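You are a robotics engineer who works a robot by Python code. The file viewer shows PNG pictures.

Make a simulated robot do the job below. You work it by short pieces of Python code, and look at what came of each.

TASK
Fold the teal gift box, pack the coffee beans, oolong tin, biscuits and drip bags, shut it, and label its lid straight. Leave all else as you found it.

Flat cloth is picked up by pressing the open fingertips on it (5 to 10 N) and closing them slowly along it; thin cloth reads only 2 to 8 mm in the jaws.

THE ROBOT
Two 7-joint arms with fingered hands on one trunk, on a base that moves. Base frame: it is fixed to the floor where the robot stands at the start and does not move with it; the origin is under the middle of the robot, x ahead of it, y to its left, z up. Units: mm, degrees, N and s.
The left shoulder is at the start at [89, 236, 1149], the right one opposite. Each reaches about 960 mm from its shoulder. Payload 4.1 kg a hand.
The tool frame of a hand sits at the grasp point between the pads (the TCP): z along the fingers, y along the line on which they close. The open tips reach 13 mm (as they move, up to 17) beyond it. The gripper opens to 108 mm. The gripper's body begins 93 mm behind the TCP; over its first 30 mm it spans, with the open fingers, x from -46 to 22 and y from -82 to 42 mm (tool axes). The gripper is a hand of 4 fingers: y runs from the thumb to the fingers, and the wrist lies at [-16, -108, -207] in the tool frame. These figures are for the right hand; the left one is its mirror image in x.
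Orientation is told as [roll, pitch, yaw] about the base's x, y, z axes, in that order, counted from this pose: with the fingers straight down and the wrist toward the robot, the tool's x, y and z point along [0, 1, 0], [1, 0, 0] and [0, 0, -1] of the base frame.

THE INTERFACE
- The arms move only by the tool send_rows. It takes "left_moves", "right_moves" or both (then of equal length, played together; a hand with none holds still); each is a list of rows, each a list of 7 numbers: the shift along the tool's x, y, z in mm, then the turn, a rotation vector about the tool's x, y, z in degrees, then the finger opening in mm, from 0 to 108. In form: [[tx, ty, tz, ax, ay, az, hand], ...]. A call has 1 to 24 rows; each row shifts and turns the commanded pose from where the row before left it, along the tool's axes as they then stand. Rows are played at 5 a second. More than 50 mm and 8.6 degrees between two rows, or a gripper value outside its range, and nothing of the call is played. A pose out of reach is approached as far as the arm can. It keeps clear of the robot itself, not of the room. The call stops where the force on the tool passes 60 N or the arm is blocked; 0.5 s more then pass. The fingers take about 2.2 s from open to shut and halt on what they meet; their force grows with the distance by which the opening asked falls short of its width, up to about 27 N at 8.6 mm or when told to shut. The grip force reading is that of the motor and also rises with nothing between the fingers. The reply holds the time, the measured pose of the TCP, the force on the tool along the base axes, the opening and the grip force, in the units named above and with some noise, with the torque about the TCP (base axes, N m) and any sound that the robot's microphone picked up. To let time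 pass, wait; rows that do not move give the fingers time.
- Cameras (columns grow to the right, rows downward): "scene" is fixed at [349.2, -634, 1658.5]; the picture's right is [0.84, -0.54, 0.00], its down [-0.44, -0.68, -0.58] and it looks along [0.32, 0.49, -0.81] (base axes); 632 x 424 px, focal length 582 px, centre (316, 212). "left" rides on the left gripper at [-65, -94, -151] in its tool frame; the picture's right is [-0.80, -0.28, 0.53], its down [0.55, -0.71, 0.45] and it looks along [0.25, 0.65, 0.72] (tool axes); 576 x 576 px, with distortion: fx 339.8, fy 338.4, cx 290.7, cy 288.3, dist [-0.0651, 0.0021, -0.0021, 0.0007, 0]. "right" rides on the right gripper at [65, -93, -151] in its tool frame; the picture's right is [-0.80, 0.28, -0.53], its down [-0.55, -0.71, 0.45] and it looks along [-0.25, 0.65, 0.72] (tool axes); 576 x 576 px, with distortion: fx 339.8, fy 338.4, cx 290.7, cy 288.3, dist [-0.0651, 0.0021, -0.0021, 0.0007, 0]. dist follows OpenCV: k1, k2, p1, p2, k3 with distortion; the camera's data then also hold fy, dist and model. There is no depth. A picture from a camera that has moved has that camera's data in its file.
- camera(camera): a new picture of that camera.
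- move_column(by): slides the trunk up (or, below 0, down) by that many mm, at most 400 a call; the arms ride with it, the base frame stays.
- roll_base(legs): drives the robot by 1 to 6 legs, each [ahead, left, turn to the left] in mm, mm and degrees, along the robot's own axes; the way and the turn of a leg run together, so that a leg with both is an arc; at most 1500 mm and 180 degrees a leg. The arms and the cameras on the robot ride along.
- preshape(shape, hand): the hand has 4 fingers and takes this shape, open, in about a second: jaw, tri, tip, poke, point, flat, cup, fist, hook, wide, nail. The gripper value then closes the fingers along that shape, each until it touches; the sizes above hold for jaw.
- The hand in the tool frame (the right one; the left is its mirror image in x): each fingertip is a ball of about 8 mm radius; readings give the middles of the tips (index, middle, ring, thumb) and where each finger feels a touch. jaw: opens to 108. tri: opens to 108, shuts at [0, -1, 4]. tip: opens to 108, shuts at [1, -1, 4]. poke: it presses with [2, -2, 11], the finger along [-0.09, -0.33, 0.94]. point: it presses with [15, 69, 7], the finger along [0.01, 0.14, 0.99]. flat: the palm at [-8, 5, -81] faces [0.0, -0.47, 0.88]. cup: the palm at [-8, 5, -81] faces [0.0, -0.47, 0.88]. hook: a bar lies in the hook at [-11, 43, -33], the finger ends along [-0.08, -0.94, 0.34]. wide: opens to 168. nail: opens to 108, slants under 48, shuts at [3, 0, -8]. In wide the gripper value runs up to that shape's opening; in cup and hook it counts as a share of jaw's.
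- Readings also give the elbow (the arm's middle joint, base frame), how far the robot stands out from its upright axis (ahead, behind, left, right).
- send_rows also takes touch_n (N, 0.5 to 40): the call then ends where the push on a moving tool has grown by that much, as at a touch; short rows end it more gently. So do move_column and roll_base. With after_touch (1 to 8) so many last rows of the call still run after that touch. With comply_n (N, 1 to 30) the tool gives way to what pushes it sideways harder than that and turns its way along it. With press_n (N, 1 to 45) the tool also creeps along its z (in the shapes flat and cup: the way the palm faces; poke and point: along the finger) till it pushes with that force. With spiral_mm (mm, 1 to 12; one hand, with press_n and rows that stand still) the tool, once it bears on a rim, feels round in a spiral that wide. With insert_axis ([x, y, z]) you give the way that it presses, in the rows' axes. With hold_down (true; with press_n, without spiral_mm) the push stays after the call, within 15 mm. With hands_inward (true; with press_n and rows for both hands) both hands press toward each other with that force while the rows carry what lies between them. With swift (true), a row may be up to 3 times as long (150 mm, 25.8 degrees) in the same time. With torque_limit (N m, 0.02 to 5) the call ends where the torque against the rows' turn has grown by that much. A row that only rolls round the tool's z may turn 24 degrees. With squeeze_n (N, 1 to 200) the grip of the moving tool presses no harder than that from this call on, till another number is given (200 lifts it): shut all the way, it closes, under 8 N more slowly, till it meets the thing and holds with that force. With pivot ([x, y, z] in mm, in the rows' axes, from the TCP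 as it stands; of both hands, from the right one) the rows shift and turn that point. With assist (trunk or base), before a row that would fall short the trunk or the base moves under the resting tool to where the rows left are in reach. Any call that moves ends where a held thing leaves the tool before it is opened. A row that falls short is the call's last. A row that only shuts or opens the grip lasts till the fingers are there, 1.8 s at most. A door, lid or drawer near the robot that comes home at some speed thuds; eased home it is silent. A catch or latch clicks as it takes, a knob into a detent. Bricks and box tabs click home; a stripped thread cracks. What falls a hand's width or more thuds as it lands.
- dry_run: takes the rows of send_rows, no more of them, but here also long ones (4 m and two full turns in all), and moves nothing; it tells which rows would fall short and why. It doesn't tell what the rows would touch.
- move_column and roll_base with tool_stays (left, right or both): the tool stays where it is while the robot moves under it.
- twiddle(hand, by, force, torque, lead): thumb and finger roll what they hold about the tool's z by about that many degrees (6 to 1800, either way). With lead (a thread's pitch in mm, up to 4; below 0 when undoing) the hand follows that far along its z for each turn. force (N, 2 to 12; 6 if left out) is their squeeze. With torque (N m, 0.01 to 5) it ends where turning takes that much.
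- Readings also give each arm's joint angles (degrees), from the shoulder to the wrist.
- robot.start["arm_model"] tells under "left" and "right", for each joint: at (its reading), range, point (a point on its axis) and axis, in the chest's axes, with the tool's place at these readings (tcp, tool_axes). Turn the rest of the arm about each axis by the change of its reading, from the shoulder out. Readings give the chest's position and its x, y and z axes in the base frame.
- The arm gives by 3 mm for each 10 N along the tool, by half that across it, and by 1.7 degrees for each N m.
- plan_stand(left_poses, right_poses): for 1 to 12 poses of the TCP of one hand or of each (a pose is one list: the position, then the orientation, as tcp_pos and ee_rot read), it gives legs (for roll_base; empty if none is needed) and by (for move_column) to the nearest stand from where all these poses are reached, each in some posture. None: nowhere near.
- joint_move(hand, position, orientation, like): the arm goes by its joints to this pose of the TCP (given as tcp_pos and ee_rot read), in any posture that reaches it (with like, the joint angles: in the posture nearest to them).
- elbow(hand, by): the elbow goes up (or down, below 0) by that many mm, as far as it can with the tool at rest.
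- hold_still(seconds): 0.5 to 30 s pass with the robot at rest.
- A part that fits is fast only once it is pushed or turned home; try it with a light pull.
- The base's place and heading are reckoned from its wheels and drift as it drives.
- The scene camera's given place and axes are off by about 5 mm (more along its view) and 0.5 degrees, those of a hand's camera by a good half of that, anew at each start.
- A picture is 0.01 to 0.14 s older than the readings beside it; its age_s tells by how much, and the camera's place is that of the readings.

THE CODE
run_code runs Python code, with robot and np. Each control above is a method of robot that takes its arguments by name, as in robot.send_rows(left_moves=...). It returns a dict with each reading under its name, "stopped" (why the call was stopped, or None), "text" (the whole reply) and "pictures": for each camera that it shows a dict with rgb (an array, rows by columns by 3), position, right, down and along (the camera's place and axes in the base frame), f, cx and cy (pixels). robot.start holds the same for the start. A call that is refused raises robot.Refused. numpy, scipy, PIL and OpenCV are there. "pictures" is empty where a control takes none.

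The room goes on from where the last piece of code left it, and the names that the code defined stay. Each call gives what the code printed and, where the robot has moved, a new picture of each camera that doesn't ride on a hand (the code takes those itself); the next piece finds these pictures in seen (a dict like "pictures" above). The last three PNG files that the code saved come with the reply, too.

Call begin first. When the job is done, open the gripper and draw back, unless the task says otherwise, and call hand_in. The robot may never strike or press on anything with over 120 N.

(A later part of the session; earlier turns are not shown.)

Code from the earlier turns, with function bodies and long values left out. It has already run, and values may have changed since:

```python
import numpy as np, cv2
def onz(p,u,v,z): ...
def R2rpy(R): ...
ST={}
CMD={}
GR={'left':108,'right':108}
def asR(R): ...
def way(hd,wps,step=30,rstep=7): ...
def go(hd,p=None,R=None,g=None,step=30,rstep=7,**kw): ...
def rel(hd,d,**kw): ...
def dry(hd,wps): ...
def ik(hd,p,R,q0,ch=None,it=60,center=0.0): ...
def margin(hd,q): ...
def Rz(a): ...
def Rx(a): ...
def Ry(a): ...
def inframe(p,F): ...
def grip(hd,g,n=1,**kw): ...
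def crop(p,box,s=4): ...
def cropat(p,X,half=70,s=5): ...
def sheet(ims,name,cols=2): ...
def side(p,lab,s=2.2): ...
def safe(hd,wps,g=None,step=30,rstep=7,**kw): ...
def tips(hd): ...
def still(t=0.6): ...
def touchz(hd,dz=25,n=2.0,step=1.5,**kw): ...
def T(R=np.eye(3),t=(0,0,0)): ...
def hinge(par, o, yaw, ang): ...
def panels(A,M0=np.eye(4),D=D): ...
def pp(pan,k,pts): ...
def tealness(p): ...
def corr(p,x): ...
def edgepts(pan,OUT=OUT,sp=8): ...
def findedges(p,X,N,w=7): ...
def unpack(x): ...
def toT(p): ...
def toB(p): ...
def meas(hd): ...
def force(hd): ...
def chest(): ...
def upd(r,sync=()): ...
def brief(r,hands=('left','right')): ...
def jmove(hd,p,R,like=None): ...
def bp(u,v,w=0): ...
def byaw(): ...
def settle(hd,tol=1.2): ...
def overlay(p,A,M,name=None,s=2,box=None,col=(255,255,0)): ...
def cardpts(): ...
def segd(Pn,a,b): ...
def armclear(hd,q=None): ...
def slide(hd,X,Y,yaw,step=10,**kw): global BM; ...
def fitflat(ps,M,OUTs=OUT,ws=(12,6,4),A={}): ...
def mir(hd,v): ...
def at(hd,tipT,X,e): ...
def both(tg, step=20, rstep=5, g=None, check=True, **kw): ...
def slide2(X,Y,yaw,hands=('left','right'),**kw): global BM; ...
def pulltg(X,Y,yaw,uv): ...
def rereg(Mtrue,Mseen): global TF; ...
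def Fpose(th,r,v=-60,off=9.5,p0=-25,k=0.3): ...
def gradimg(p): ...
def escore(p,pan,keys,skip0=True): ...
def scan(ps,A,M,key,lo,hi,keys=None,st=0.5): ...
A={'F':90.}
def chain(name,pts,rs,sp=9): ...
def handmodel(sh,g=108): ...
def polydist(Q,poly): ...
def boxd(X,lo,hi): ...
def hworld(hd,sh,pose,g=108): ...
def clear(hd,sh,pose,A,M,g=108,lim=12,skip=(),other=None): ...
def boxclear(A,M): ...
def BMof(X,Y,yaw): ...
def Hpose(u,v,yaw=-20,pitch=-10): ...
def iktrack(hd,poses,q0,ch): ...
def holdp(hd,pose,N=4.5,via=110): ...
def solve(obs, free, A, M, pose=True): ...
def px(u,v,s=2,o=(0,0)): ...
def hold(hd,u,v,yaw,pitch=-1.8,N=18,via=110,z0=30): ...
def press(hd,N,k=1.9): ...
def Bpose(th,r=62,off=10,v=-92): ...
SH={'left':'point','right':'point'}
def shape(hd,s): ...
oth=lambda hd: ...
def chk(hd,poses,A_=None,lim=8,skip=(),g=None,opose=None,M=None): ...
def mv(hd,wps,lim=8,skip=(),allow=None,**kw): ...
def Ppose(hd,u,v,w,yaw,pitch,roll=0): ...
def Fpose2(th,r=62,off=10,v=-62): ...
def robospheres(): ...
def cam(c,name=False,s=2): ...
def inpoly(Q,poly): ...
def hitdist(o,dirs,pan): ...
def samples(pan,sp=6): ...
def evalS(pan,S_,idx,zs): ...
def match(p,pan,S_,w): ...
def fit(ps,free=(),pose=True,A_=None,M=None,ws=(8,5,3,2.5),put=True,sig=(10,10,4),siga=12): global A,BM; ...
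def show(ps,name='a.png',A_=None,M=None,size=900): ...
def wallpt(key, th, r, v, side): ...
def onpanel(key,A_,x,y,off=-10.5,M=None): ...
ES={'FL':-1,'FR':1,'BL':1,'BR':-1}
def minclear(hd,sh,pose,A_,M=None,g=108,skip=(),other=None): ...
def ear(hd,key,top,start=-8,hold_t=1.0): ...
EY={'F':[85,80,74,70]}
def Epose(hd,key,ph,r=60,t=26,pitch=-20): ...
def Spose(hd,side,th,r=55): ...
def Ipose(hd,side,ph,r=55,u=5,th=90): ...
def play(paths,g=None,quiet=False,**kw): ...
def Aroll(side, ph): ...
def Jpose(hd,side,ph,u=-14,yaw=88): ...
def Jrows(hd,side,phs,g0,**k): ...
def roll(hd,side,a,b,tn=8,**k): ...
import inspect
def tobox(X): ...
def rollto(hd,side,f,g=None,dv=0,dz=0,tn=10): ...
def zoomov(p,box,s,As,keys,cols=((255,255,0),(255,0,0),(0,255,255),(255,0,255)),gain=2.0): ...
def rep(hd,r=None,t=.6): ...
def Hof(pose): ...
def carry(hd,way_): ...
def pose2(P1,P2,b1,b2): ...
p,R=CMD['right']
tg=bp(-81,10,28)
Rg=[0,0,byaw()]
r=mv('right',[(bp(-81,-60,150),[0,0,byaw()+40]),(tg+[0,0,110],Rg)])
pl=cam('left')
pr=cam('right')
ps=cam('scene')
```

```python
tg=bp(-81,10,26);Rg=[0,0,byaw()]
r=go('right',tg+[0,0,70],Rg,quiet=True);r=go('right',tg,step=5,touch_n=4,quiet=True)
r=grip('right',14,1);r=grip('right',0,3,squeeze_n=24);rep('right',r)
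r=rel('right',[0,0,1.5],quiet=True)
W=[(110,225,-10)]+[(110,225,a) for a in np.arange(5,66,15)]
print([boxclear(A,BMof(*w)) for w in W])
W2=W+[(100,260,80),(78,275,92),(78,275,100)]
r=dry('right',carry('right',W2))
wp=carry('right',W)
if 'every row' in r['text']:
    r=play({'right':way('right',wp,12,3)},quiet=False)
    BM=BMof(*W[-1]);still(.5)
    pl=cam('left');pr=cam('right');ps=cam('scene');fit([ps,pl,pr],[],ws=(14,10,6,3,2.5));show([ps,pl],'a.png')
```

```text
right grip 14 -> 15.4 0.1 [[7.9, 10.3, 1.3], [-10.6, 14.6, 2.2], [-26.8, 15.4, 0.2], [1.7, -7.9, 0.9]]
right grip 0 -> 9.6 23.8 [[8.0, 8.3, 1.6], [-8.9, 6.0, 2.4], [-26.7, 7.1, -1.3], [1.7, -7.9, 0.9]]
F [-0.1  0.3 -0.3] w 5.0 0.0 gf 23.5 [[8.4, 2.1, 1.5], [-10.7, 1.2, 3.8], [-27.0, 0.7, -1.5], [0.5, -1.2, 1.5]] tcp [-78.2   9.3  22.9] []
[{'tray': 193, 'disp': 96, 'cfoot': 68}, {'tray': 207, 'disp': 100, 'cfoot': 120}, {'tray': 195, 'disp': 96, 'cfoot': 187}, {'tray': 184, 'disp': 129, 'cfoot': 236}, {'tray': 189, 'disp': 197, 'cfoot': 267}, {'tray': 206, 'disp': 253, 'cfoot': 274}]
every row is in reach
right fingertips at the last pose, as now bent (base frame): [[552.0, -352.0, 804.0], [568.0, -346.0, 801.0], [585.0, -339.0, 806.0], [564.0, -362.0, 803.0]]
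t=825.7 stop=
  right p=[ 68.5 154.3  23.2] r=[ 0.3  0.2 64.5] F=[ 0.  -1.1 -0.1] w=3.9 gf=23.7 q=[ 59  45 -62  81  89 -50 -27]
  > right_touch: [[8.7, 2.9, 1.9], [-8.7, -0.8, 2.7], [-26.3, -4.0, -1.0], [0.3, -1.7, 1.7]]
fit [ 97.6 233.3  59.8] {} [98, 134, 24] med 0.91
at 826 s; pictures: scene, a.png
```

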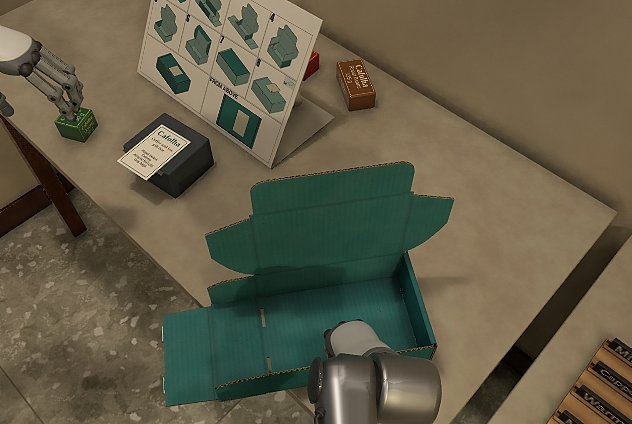

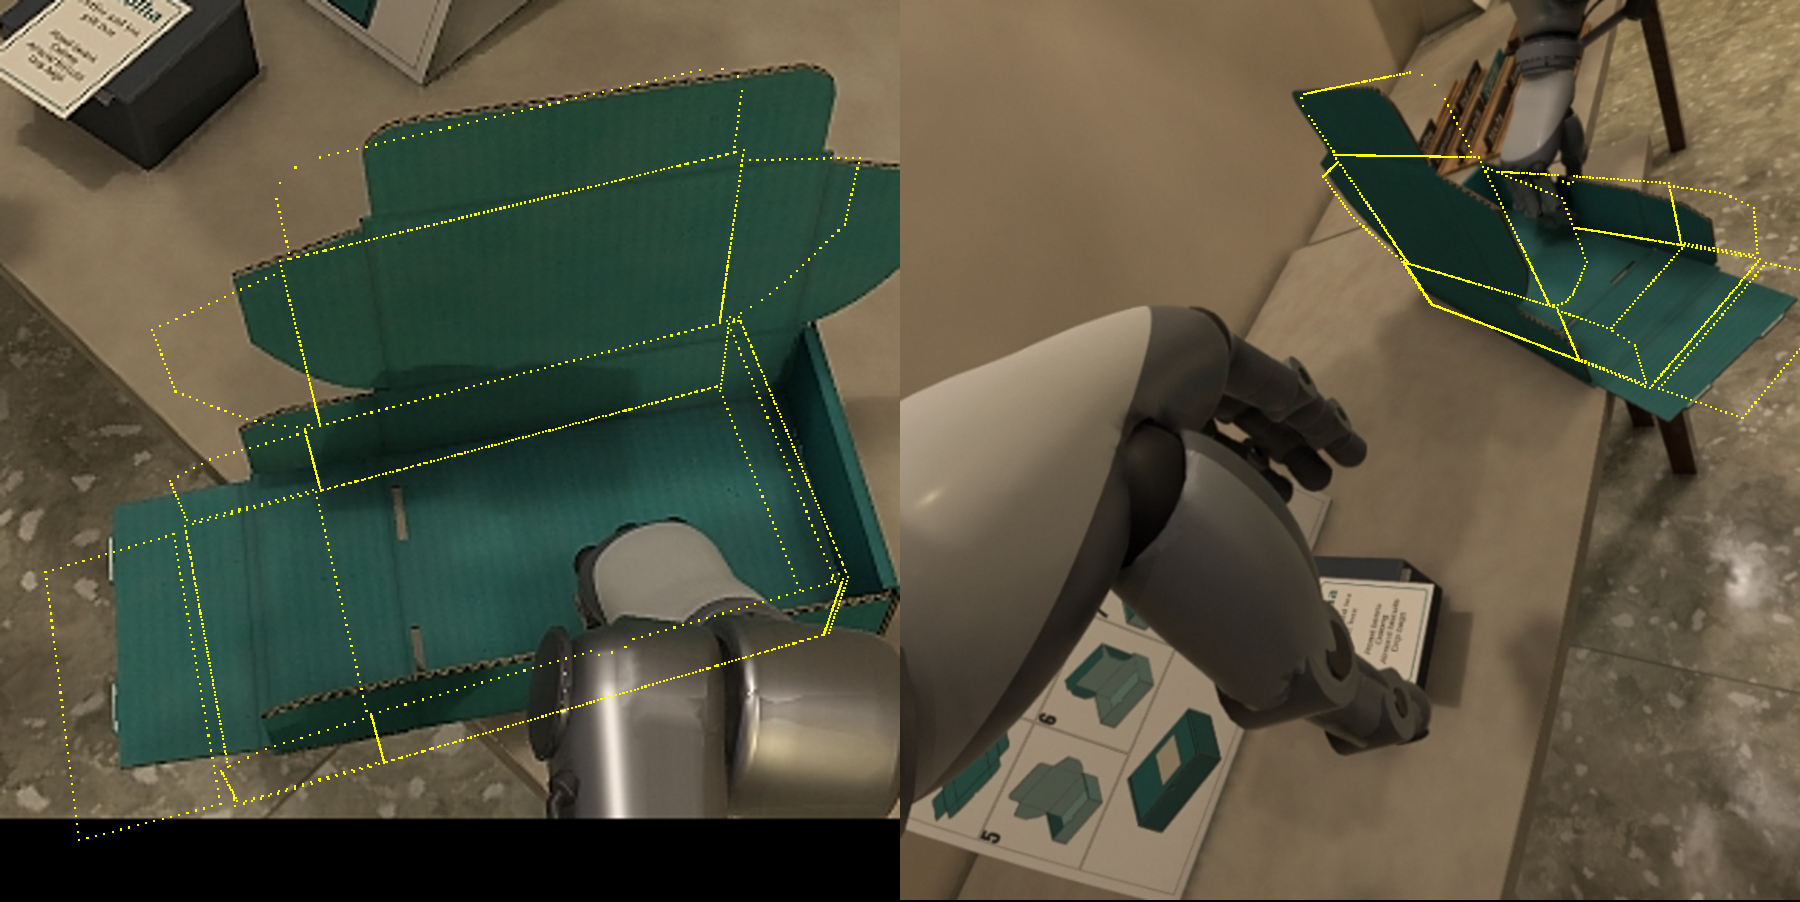

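```python
import io,contextlib
def lagfit(hd,Mn,ps_,lags=(0,-4,-8,-12,-16,4,8,12)):
    global BM
    c=meas(hd)[0]*[1,1,0];best=None
    for l in lags:
        M=T(np.eye(3),c)@T(Rz(l),[0,0,0])@T(np.eye(3),-c)@Mn
        with contextlib.redirect_stdout(io.StringIO()): A2,M2=fit(ps_,[],M=M,put=False)
        pan=panels(A,M2);S_=samples(pan);n=sum(0 if m is None else len(m[0]) for m in [match(p,pan,S_,2) for p in ps_])
        if best is None or n>best[0]: best=(n,l,M2)
    BM=best[2];print('lag',best[:2],BM[:2,3],byaw())
lagfit('right',BMof(*W[-1]),[ps,pl],(-8,-12,-16))
show([ps,pl],'a.png')
W=[(105,245,65),(95,265,80),(80,275,92)]
print([boxclear(A,BMof(*w)) for w in W])
wp=carry('right',W);r=dry('right',wp)
```

```text
lag (586, -8) [124.3 216.1] 53.54329656090835
[{'tray': 226, 'disp': 237, 'cfoot': 258}, {'tray': 270, 'disp': 255, 'cfoot': 220}, {'tray': 303, 'disp': 250, 'cfoot': 193}]
every row is in reach
right fingertips at the last pose, as now bent (base frame): [[543.0, -355.0, 804.0], [559.0, -350.0, 801.0], [577.0, -345.0, 806.0], [555.0, -366.0, 803.0]]
at 826 s; pictures: scene, a.png
```

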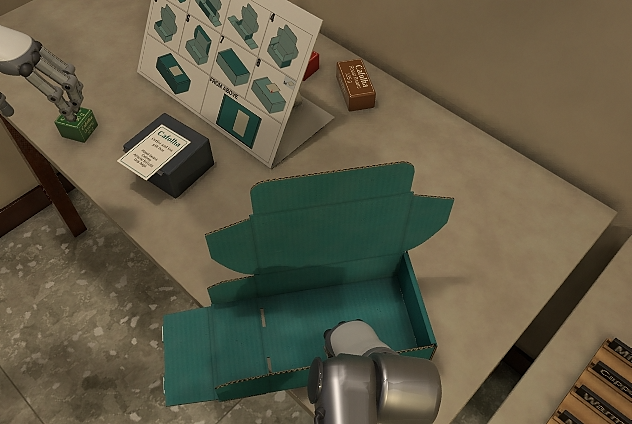

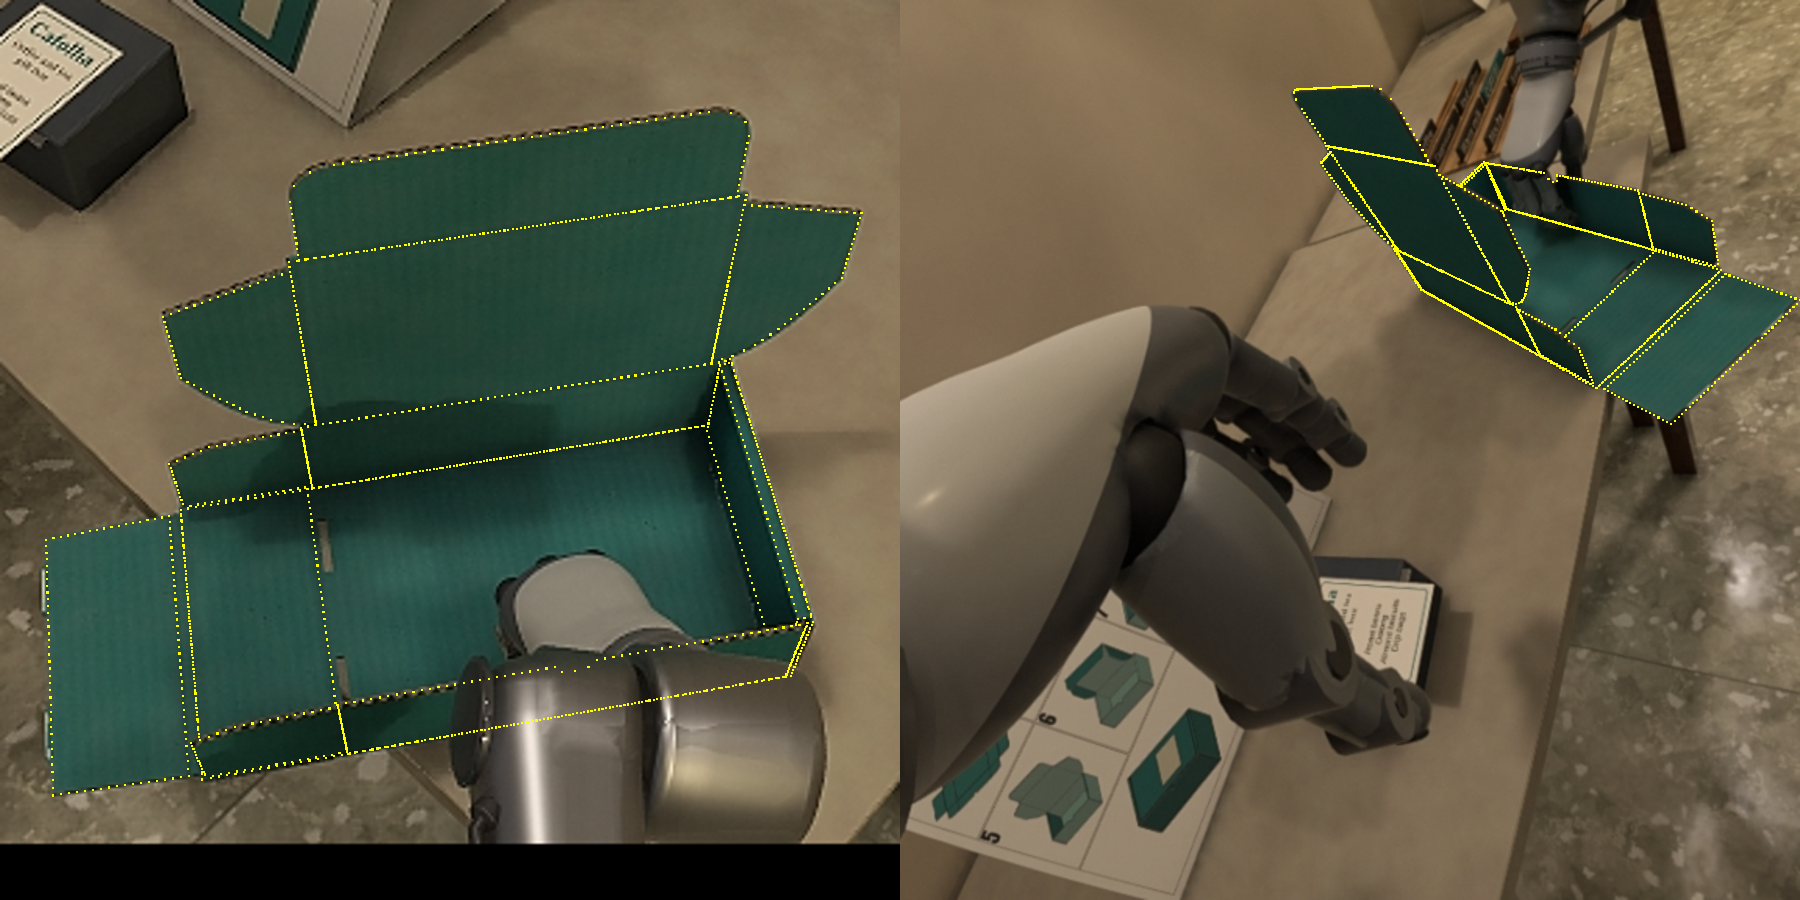

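```python
r=play({'right':way('right',wp,10,3)},quiet=False)
still(.5);pl=cam('left');pr=cam('right');ps=cam('scene');lagfit('right',BMof(*W[-1]),[ps,pl],(0,4,-4,8));show([ps,pl],'a.png')
```

```text
t=830.1 stop=
  right p=[ 74.7 189.8  25.3] r=[  0.2  -0.4 103.2] F=[-0.2 -0.4 -1. ] w=4.1 gf=24.1 q=[ 67  29 -56  50 106 -78 -79]
  > right_touch: [[5.4, 3.4, 2.3], [-8.9, -2.4, 4.4], [-26.3, -6.7, -1.8], [0.7, -1.7, 2.3]]
lag (403, 0) [ 78.4 274.9] 94.78818542258865
at 831 s; pictures: scene, a.png
```

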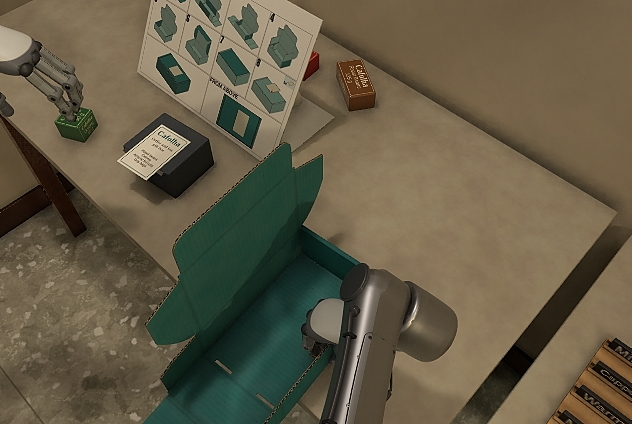

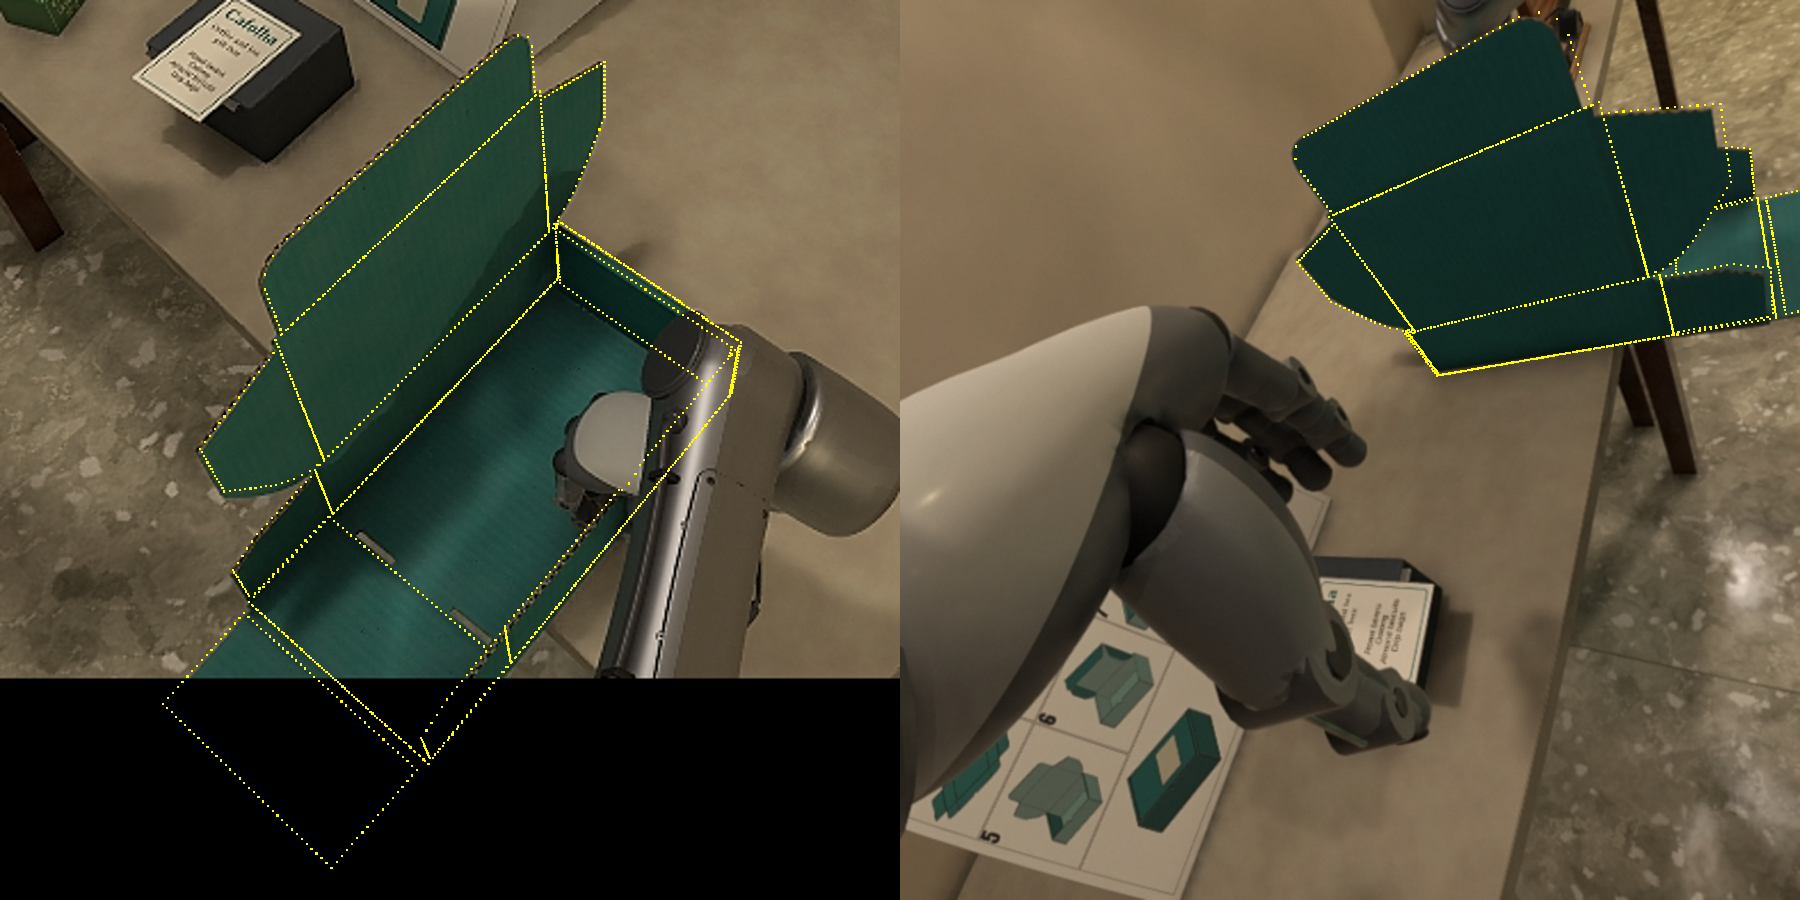

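```python
r=rel('right',[0,0,-3],step=1,quiet=True);rep('right',r)
r=go('right',R=[0,0,100],rstep=1.5,quiet=True)
r=grip('right',12,2);r=grip('right',40,2)
p,R=CMD['right']
r=mv('right',[(p+[0,0,110],None)],allow=0);brief(r,('right',))
pl=cam('left');pr=cam('right');ps=cam('scene');fit([ps,pl,pr],['F','B','lid']);show([ps,pr],'a.png')
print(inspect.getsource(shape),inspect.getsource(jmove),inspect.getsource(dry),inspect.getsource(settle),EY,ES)
```

```text
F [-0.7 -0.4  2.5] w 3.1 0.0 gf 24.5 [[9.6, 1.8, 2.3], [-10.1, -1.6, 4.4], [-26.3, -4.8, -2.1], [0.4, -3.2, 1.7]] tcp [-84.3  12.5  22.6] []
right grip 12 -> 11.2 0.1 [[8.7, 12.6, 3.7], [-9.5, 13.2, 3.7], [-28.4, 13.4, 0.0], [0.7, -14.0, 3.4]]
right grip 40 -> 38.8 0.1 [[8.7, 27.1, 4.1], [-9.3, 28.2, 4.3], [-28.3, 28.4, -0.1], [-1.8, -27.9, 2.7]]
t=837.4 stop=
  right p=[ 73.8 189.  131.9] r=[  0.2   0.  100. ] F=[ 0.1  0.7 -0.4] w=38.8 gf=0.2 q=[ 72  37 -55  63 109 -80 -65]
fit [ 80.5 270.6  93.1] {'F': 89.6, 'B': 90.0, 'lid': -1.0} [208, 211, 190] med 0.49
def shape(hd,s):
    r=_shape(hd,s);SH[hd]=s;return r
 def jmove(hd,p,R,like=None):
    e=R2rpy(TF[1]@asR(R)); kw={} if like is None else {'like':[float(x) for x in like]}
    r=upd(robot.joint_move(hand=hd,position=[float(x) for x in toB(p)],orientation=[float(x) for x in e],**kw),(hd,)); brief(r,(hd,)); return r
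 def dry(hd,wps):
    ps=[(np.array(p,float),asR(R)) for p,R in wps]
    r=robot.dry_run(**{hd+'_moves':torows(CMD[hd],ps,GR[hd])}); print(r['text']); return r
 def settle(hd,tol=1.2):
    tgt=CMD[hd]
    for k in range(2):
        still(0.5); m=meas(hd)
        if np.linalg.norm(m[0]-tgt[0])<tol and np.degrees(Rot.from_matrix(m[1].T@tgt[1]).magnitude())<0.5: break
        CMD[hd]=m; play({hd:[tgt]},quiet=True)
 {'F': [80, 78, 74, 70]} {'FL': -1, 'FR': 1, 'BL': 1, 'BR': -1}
at 837 s; pictures: scene, a.png
```

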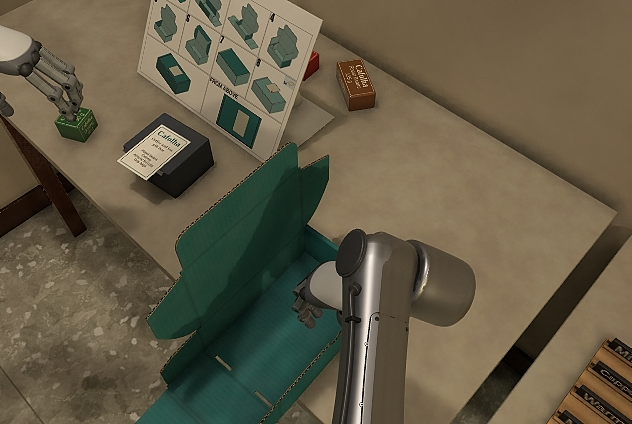

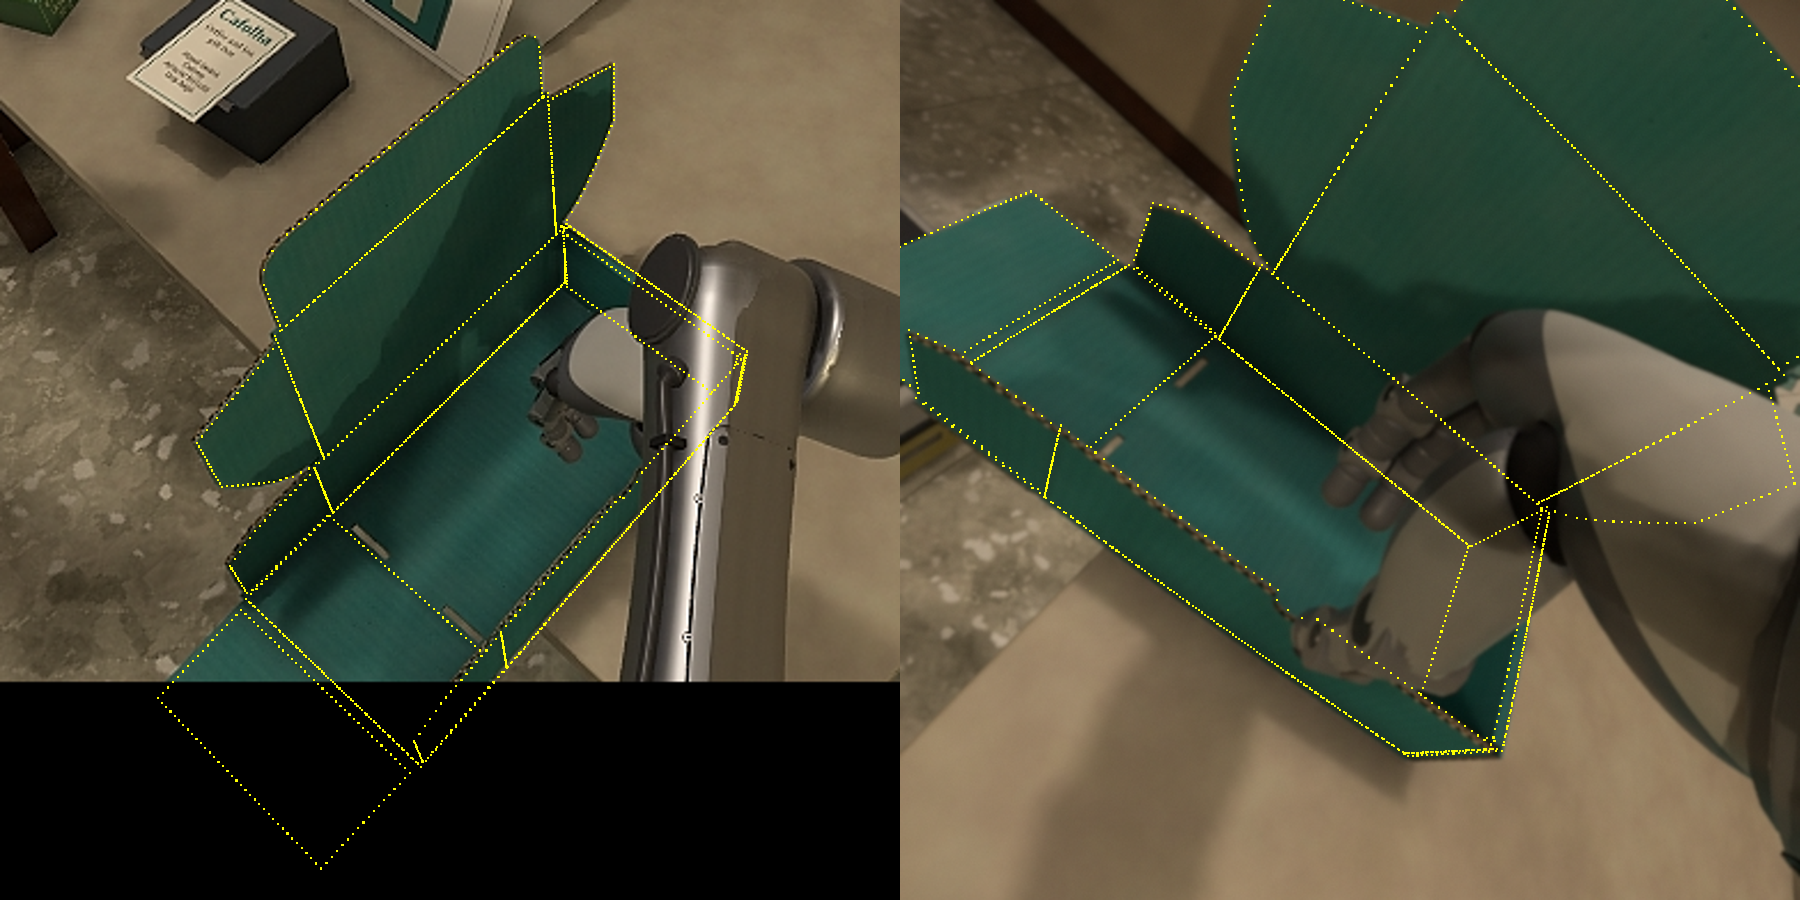

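```python
Rh=asR([0,-1.8,byaw()-20]);HP=(bp(0,-30,13),Rh)
print(chk('right',way('right',[(bp(0,-30,140),Rh),HP],10,4),g=85,lim=15))
_SH,_GR=dict(SH),dict(GR);SH['left']='point';GR['right']=85
for key in('BL','FL'):
    phs=list(np.linspace(-12,126,12));Ab={**A,'BL':88} if key=='FL' else A
    print(key,chk('left',[Epose('left',key,f) for f in phs],[{**Ab,key:max(f,0)} for f in phs],opose=HP,lim=12))
    print([tobox(Epose('left',key,f)[0])[0].round() for f in(-12,60,126)],R2rpy(Epose('left',key,60)[1]))
Ae={**A,'BL':88,'FL':88}
ths=np.linspace(-10,88,12);print('S',chk('left',[Spose('left','L',t) for t in ths],[{**Ae,'L':max(t,0)} for t in ths],opose=HP,lim=12))
SH.update(_SH);GR.update(_GR);print(GR,SH)
```

```text
{'base': (-0.0, 'ttip', 21), 'table': (1.0, 'ttip', 21)}
BL {'BL': (2.0, 'itip', 1), 'L': (12.0, 'itip', 2), 'base': (12.0, 'itip', 9)}
[array([140., 235.,   3.]), array([ 49., 226.,   3.]), array([ 23., 162.,   3.])] [  0.  -20.    3.1]
FL {'FL': (1.0, 'itip', 1), 'L': (12.0, 'itip', 2)}
[array([-100.,  245.,    2.]), array([-33., 228.,   3.]), array([-34., 162.,   3.])] [ -0.  -20.   15.1]
S {'L': (4.0, 'itip', 10), 'FL': (10.0, 'itip', 11), 'BL': (6.0, 'itip', 11)}
{'left': 85.0, 'right': 40.0} {'left': 'jaw', 'right': 'jaw'}
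at 837 s; pictures: none, as the robot has not moved
```

```python
r=mv('right',[(bp(-10,-30,140),Rh)],g=85);
r=hold('right',0,-30,-20,N=17)
r=shape('left','point');print(GR,ST['left_gripper_width'],ST['left_fingertips'])
e0=Epose('left','BL',-12)
wps=[((-120,600,230),[0,-15,-20]),(e0[0]+[-30,60,60],e0[1]),e0]
print(chk('left',way('left',wps,10,4),lim=15));r=dry('left',wps)
```

```text
t=844.8 stop=stopped in row 14 (right hand): the force on the tool changed by as mu
  right p=[110.5 271.7  16.3] r=[ 0.2 -1.7 73. ] F=[0.5 0.8 1.7] w=87.4 gf=0.0 q=[ 66  27 -62  59  95 -53 -41]
  > right_touch: [-, -, -, [-1.8, -57.6, 12.4]]
t=847.7 stop=
  right p=[110.5 271.8  13.5] r=[ 0.  -0.9 72.8] F=[-0.3  0.4 16.1] w=82.0 gf=1.7 q=[ 67  26 -62  58  94 -54 -41]
  > left_mean force: [0.04, 0.23, -0.07]
  > right_mean force: [-1.64, -0.36, 15.9]
  > right_touch: [-, [-12.3, 49.7, 13.3], -, [-2.5, -57.1, 11.0]]
left point [[-14.1, 69.8, -1.7], [11.3, -7.2, -59.4], [25.9, -10.9, -64.4], [-11.3, 36.3, -27.8]] 0.0
{'left': 108, 'right': 85.0} 0.0 [[-14.1, 69.8, -1.7], [11.3, -7.2, -59.4], [25.9, -10.9, -64.4], [-11.3, 36.3, -27.8]]
{'BL': (14.0, 'itip', 46)}
left hand would fall short: row 3 (row 3: the arm would meet the robot's body; short by 62.0 mm and 0.0 degrees; another posture of the arm reaches the last pose; with assist the robot looks for a place from which the rows are in reach)
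left fingertips at the last pose, as now bent (base frame): [[342.0, -230.0, 810.0], [250.0, -198.0, 838.0], [247.0, -182.0, 841.0], [301.0, -223.0, 824.0]]
at 849 s; pictures: scene
```

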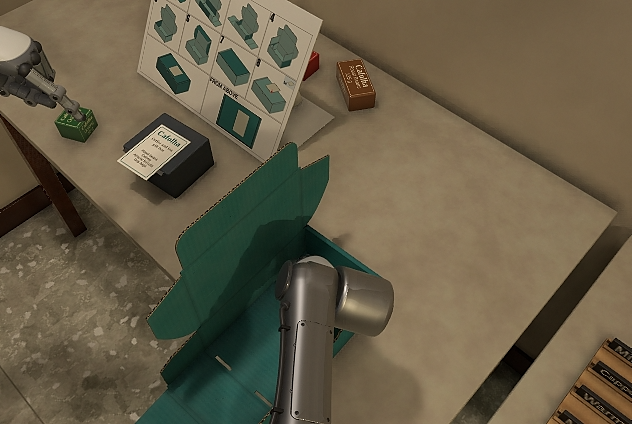

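```python
q,e=ik('left',e0[0],e0[1],[30,10,-45,100,10,-90,60]);print(q.round(),e)
q2,e=ik('left',np.array([-110,640,240.]),asR([0,-20,-10]),q);print(q2.round(),e)
r=safe('left',[((-110,700,290),None)],quiet=True)
r=jmove('left',(-110,640,240),[0,-20,-10],like=q2)
wps=[(e0[0]+[-30,60,60],e0[1]),e0]
print(chk('left',way('left',wps,10,4),lim=15));r=dry('left',wps+[Epose('left','BL',f) for f in (0,30,60,90,126)])
```

```text
[ 10.  31. -56. 126. -19. -68.  55.] 8.525946078879023e-06
[ 13.  72. -15. 144.  33. -67.  56.] 0.00014324524723027343
t=854.9 stop=
  left p=[-111.4  640.8  241.1] r=[  0.2 -20.  -10. ] F=[-0.1  0.  -0.7] w=103.8 gf=0.1 q=[ 12  73 -14 144  33 -66  56]
  > right_touch: [-, [-11.4, 50.4, 13.4], -, [-2.7, -57.9, 11.2]]
{'BL': (14.0, 'itip', 35)}
every row is in reach
left fingertips at the last pose, as now bent (base frame): [[442.0, -283.0, 806.0], [349.0, -309.0, 839.0], [337.0, -298.0, 843.0], [404.0, -301.0, 822.0]]
at 855 s; pictures: scene
```

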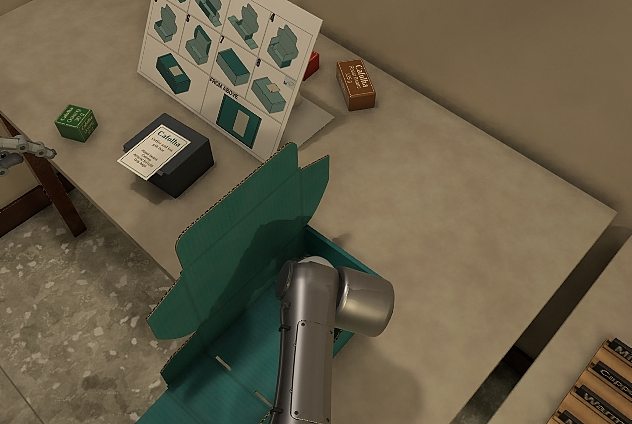

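```python
r=mv('left',wps);brief(r,('left',));settle('left')
pl=cam('left');pr=cam('right');ps=cam('scene');fit([ps,pl,pr],['F','B','BL']);show([ps,pl],'a.png')
```

```text
t=859.2 stop=
  left p=[-162.   395.1    3. ] r=[ -0.4 -20.  -16.8] F=[0.2 0.1 0.2] w=103.8 gf=0.0 q=[  69   45 -123  127  -18  -80  125]
  > right_touch: [-, [-11.2, 51.6, 13.1], -, [-2.5, -56.5, 10.8]]
fit [ 79.9 269.7  93.1] {'F': 90.3, 'B': 90.0, 'BL': -1.2} [153, 238, 22] med 0.55
at 862 s; pictures: scene, a.png
```

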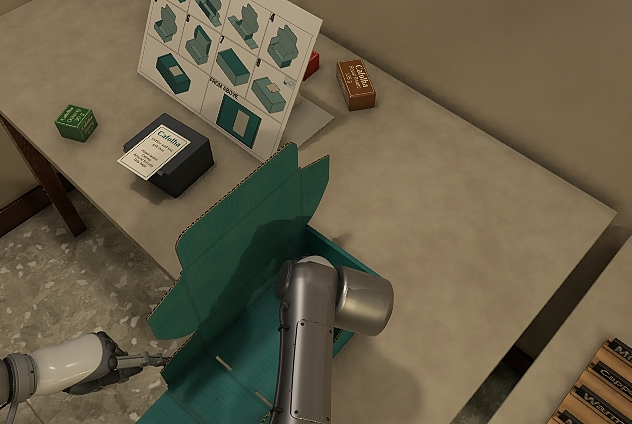

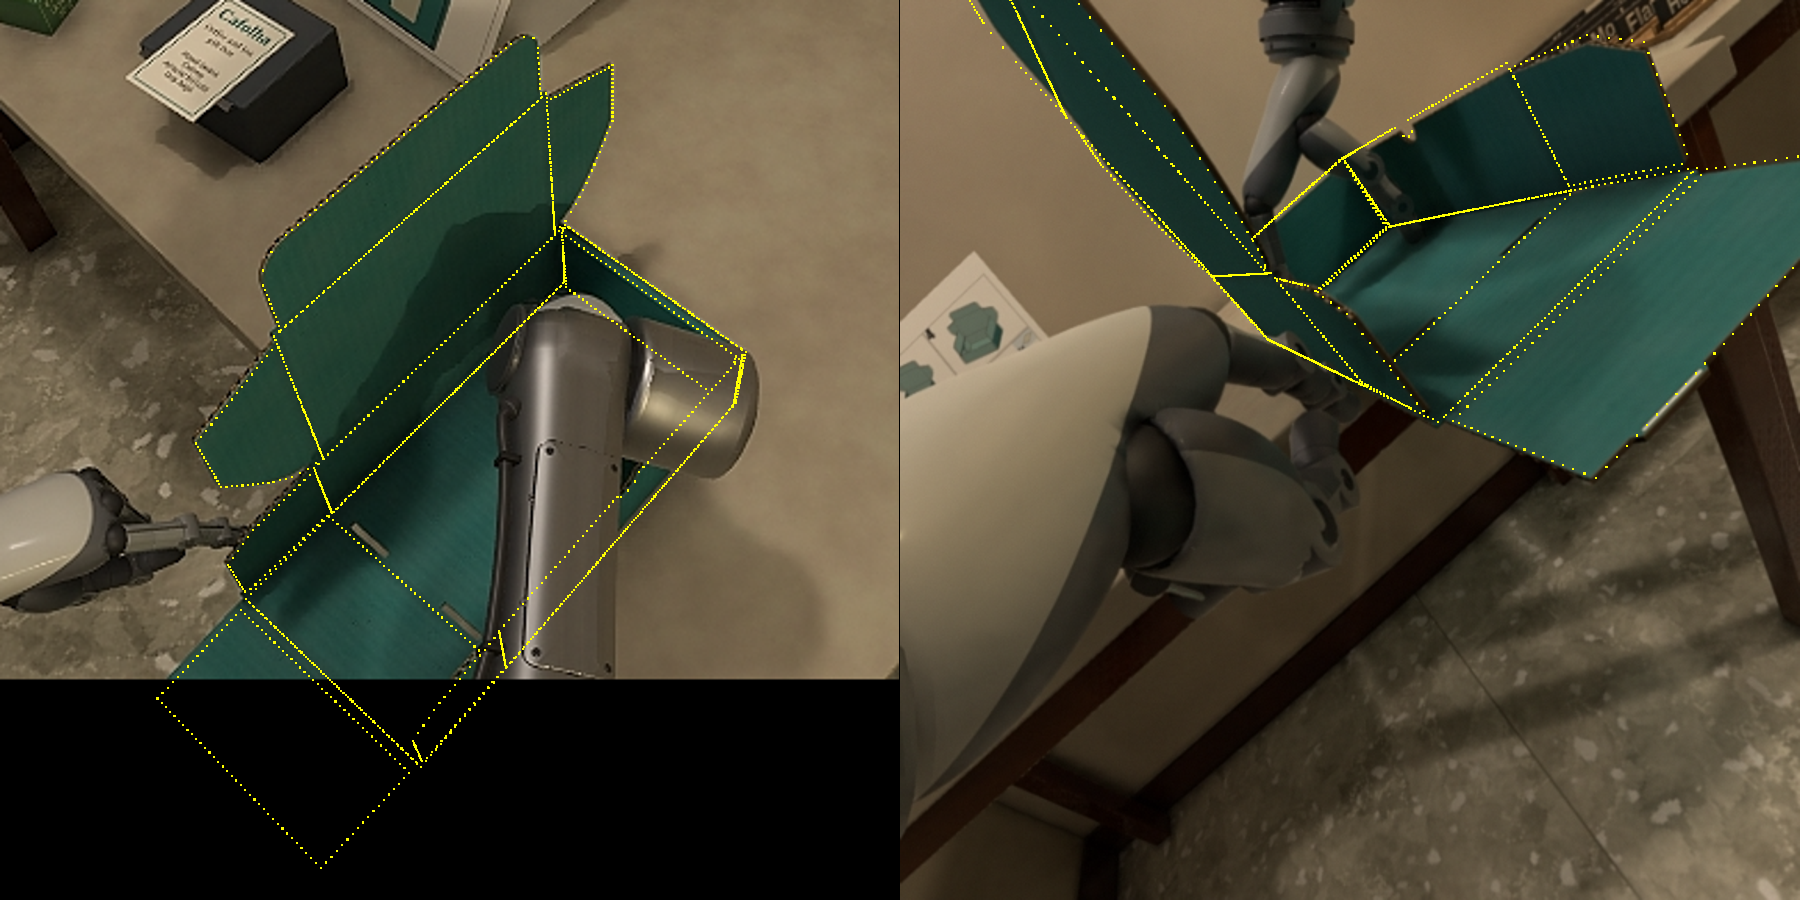

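```python
print(toT(ST['left_elbow']),toT(ST['right_elbow']))
r=ear('left','BL',127,start=-12);brief(r)
```

```text
[-240.5  746.8  325.6] [-214.4   12.   288.9]
every row is in reach
left fingertips at the last pose, as now bent (base frame): [[443.0, -281.0, 807.0], [350.0, -308.0, 839.0], [338.0, -297.0, 844.0], [405.0, -300.0, 822.0]]
40 [-0.1  0.9 -0.3] [[-19.4, 73.5, 6.0], None, None, None]
80 [-0.6 -0.3 -0.3] [[-20.2, 72.7, 5.5], None, None, None]
127 [-1.  -0.1 -0.2] [[-12.2, 74.7, 5.1], None, None, None]
fit [ 79.9 269.7  93.1] {'BL': 127.8, 'B': 90.0} [159, 82, 45] med 0.52
fit [ 80.4 269.6  92.8] {'BL': 89.6, 'B': 90.0} [161, 140, 27] med 0.77
t=871.2 stop=
  left p=[-141.7  300.7    3. ] r=[  0.4 -20.    5.5] F=[-0.1  0.1  0.3] w=0.3 gf=0.3 q=[  65   22 -108  117    6 -106  127]
  right p=[111.4 271.3  14.3] r=[-0.3 -1.  72.9] F=[-1.5 -0.1 16.1] w=83.2 gf=0.5 q=[ 67  26 -62  58  94 -53 -41]
  > left_touch: [[-10.8, 74.8, 6.1], -, -, -]
  > right_touch: [-, [-10.9, 49.5, 13.4], -, [-1.3, -57.0, 11.2]]
at 876 s; pictures: scene, a.png
```

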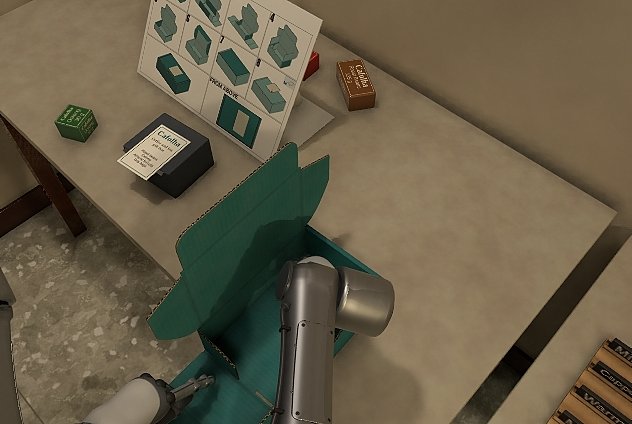

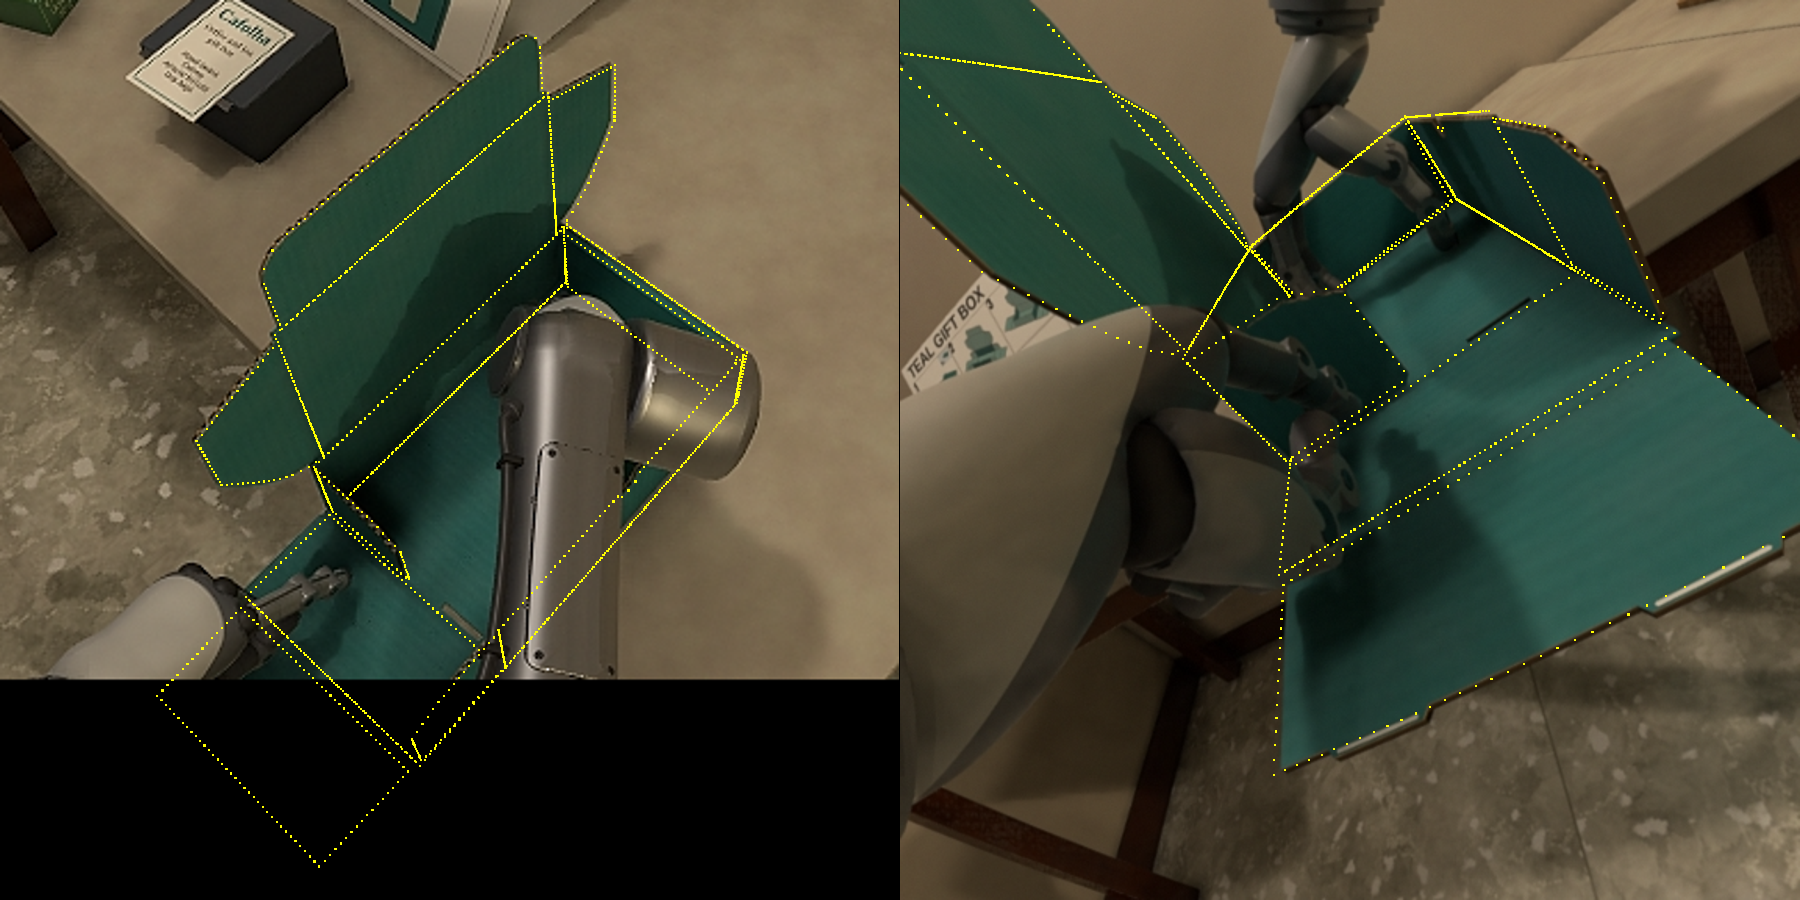

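```python
e0=Epose('left','FL',-12);vv_=BM[:3,1]
p,R=CMD['left']
wps=[(p+55*vv_+[0,0,6],R),(e0[0]+45*vv_+[0,0,6],e0[1]),e0]
print(chk('left',way('left',wps,10,4),lim=15));r=dry('left',wps+[Epose('left','FL',f) for f in (0,30,60,90,126)])
if 'every row' in r['text']:
    r=mv('left',wps);brief(r,('left',));print(toT(ST['left_elbow']))
    pl=cam('left');pr=cam('right');ps=cam('scene');fit([ps,pl,pr],['F','FL','BL']);show([ps,pl],'a.png')
```

```text
{'L': (13.0, 'itip', 0), 'FL': (13.0, 'itip', 23)}
every row is in reach
left fingertips at the last pose, as now bent (base frame): [[457.0, -332.0, 807.0], [366.0, -364.0, 839.0], [353.0, -354.0, 843.0], [420.0, -353.0, 822.0]]
t=878.6 stop=
  left p=[-157.4  156.8    2.8] r=[ -0.1 -20.1  12.9] F=[-0.  -0.1 -0.2] w=0.3 gf=0.1 q=[  74   -2 -107   98   26 -109  138]
  > right_touch: [-, [-10.4, 50.0, 12.7], -, [-1.3, -56.8, 10.9]]
[-229.4  441.5  271.1]
fit [ 80.1 269.3  93.2] {'F': 90.0, 'FL': -0.7, 'BL': 89.3} [160, 174, 25] med 0.53
at 879 s; pictures: scene, a.png
```

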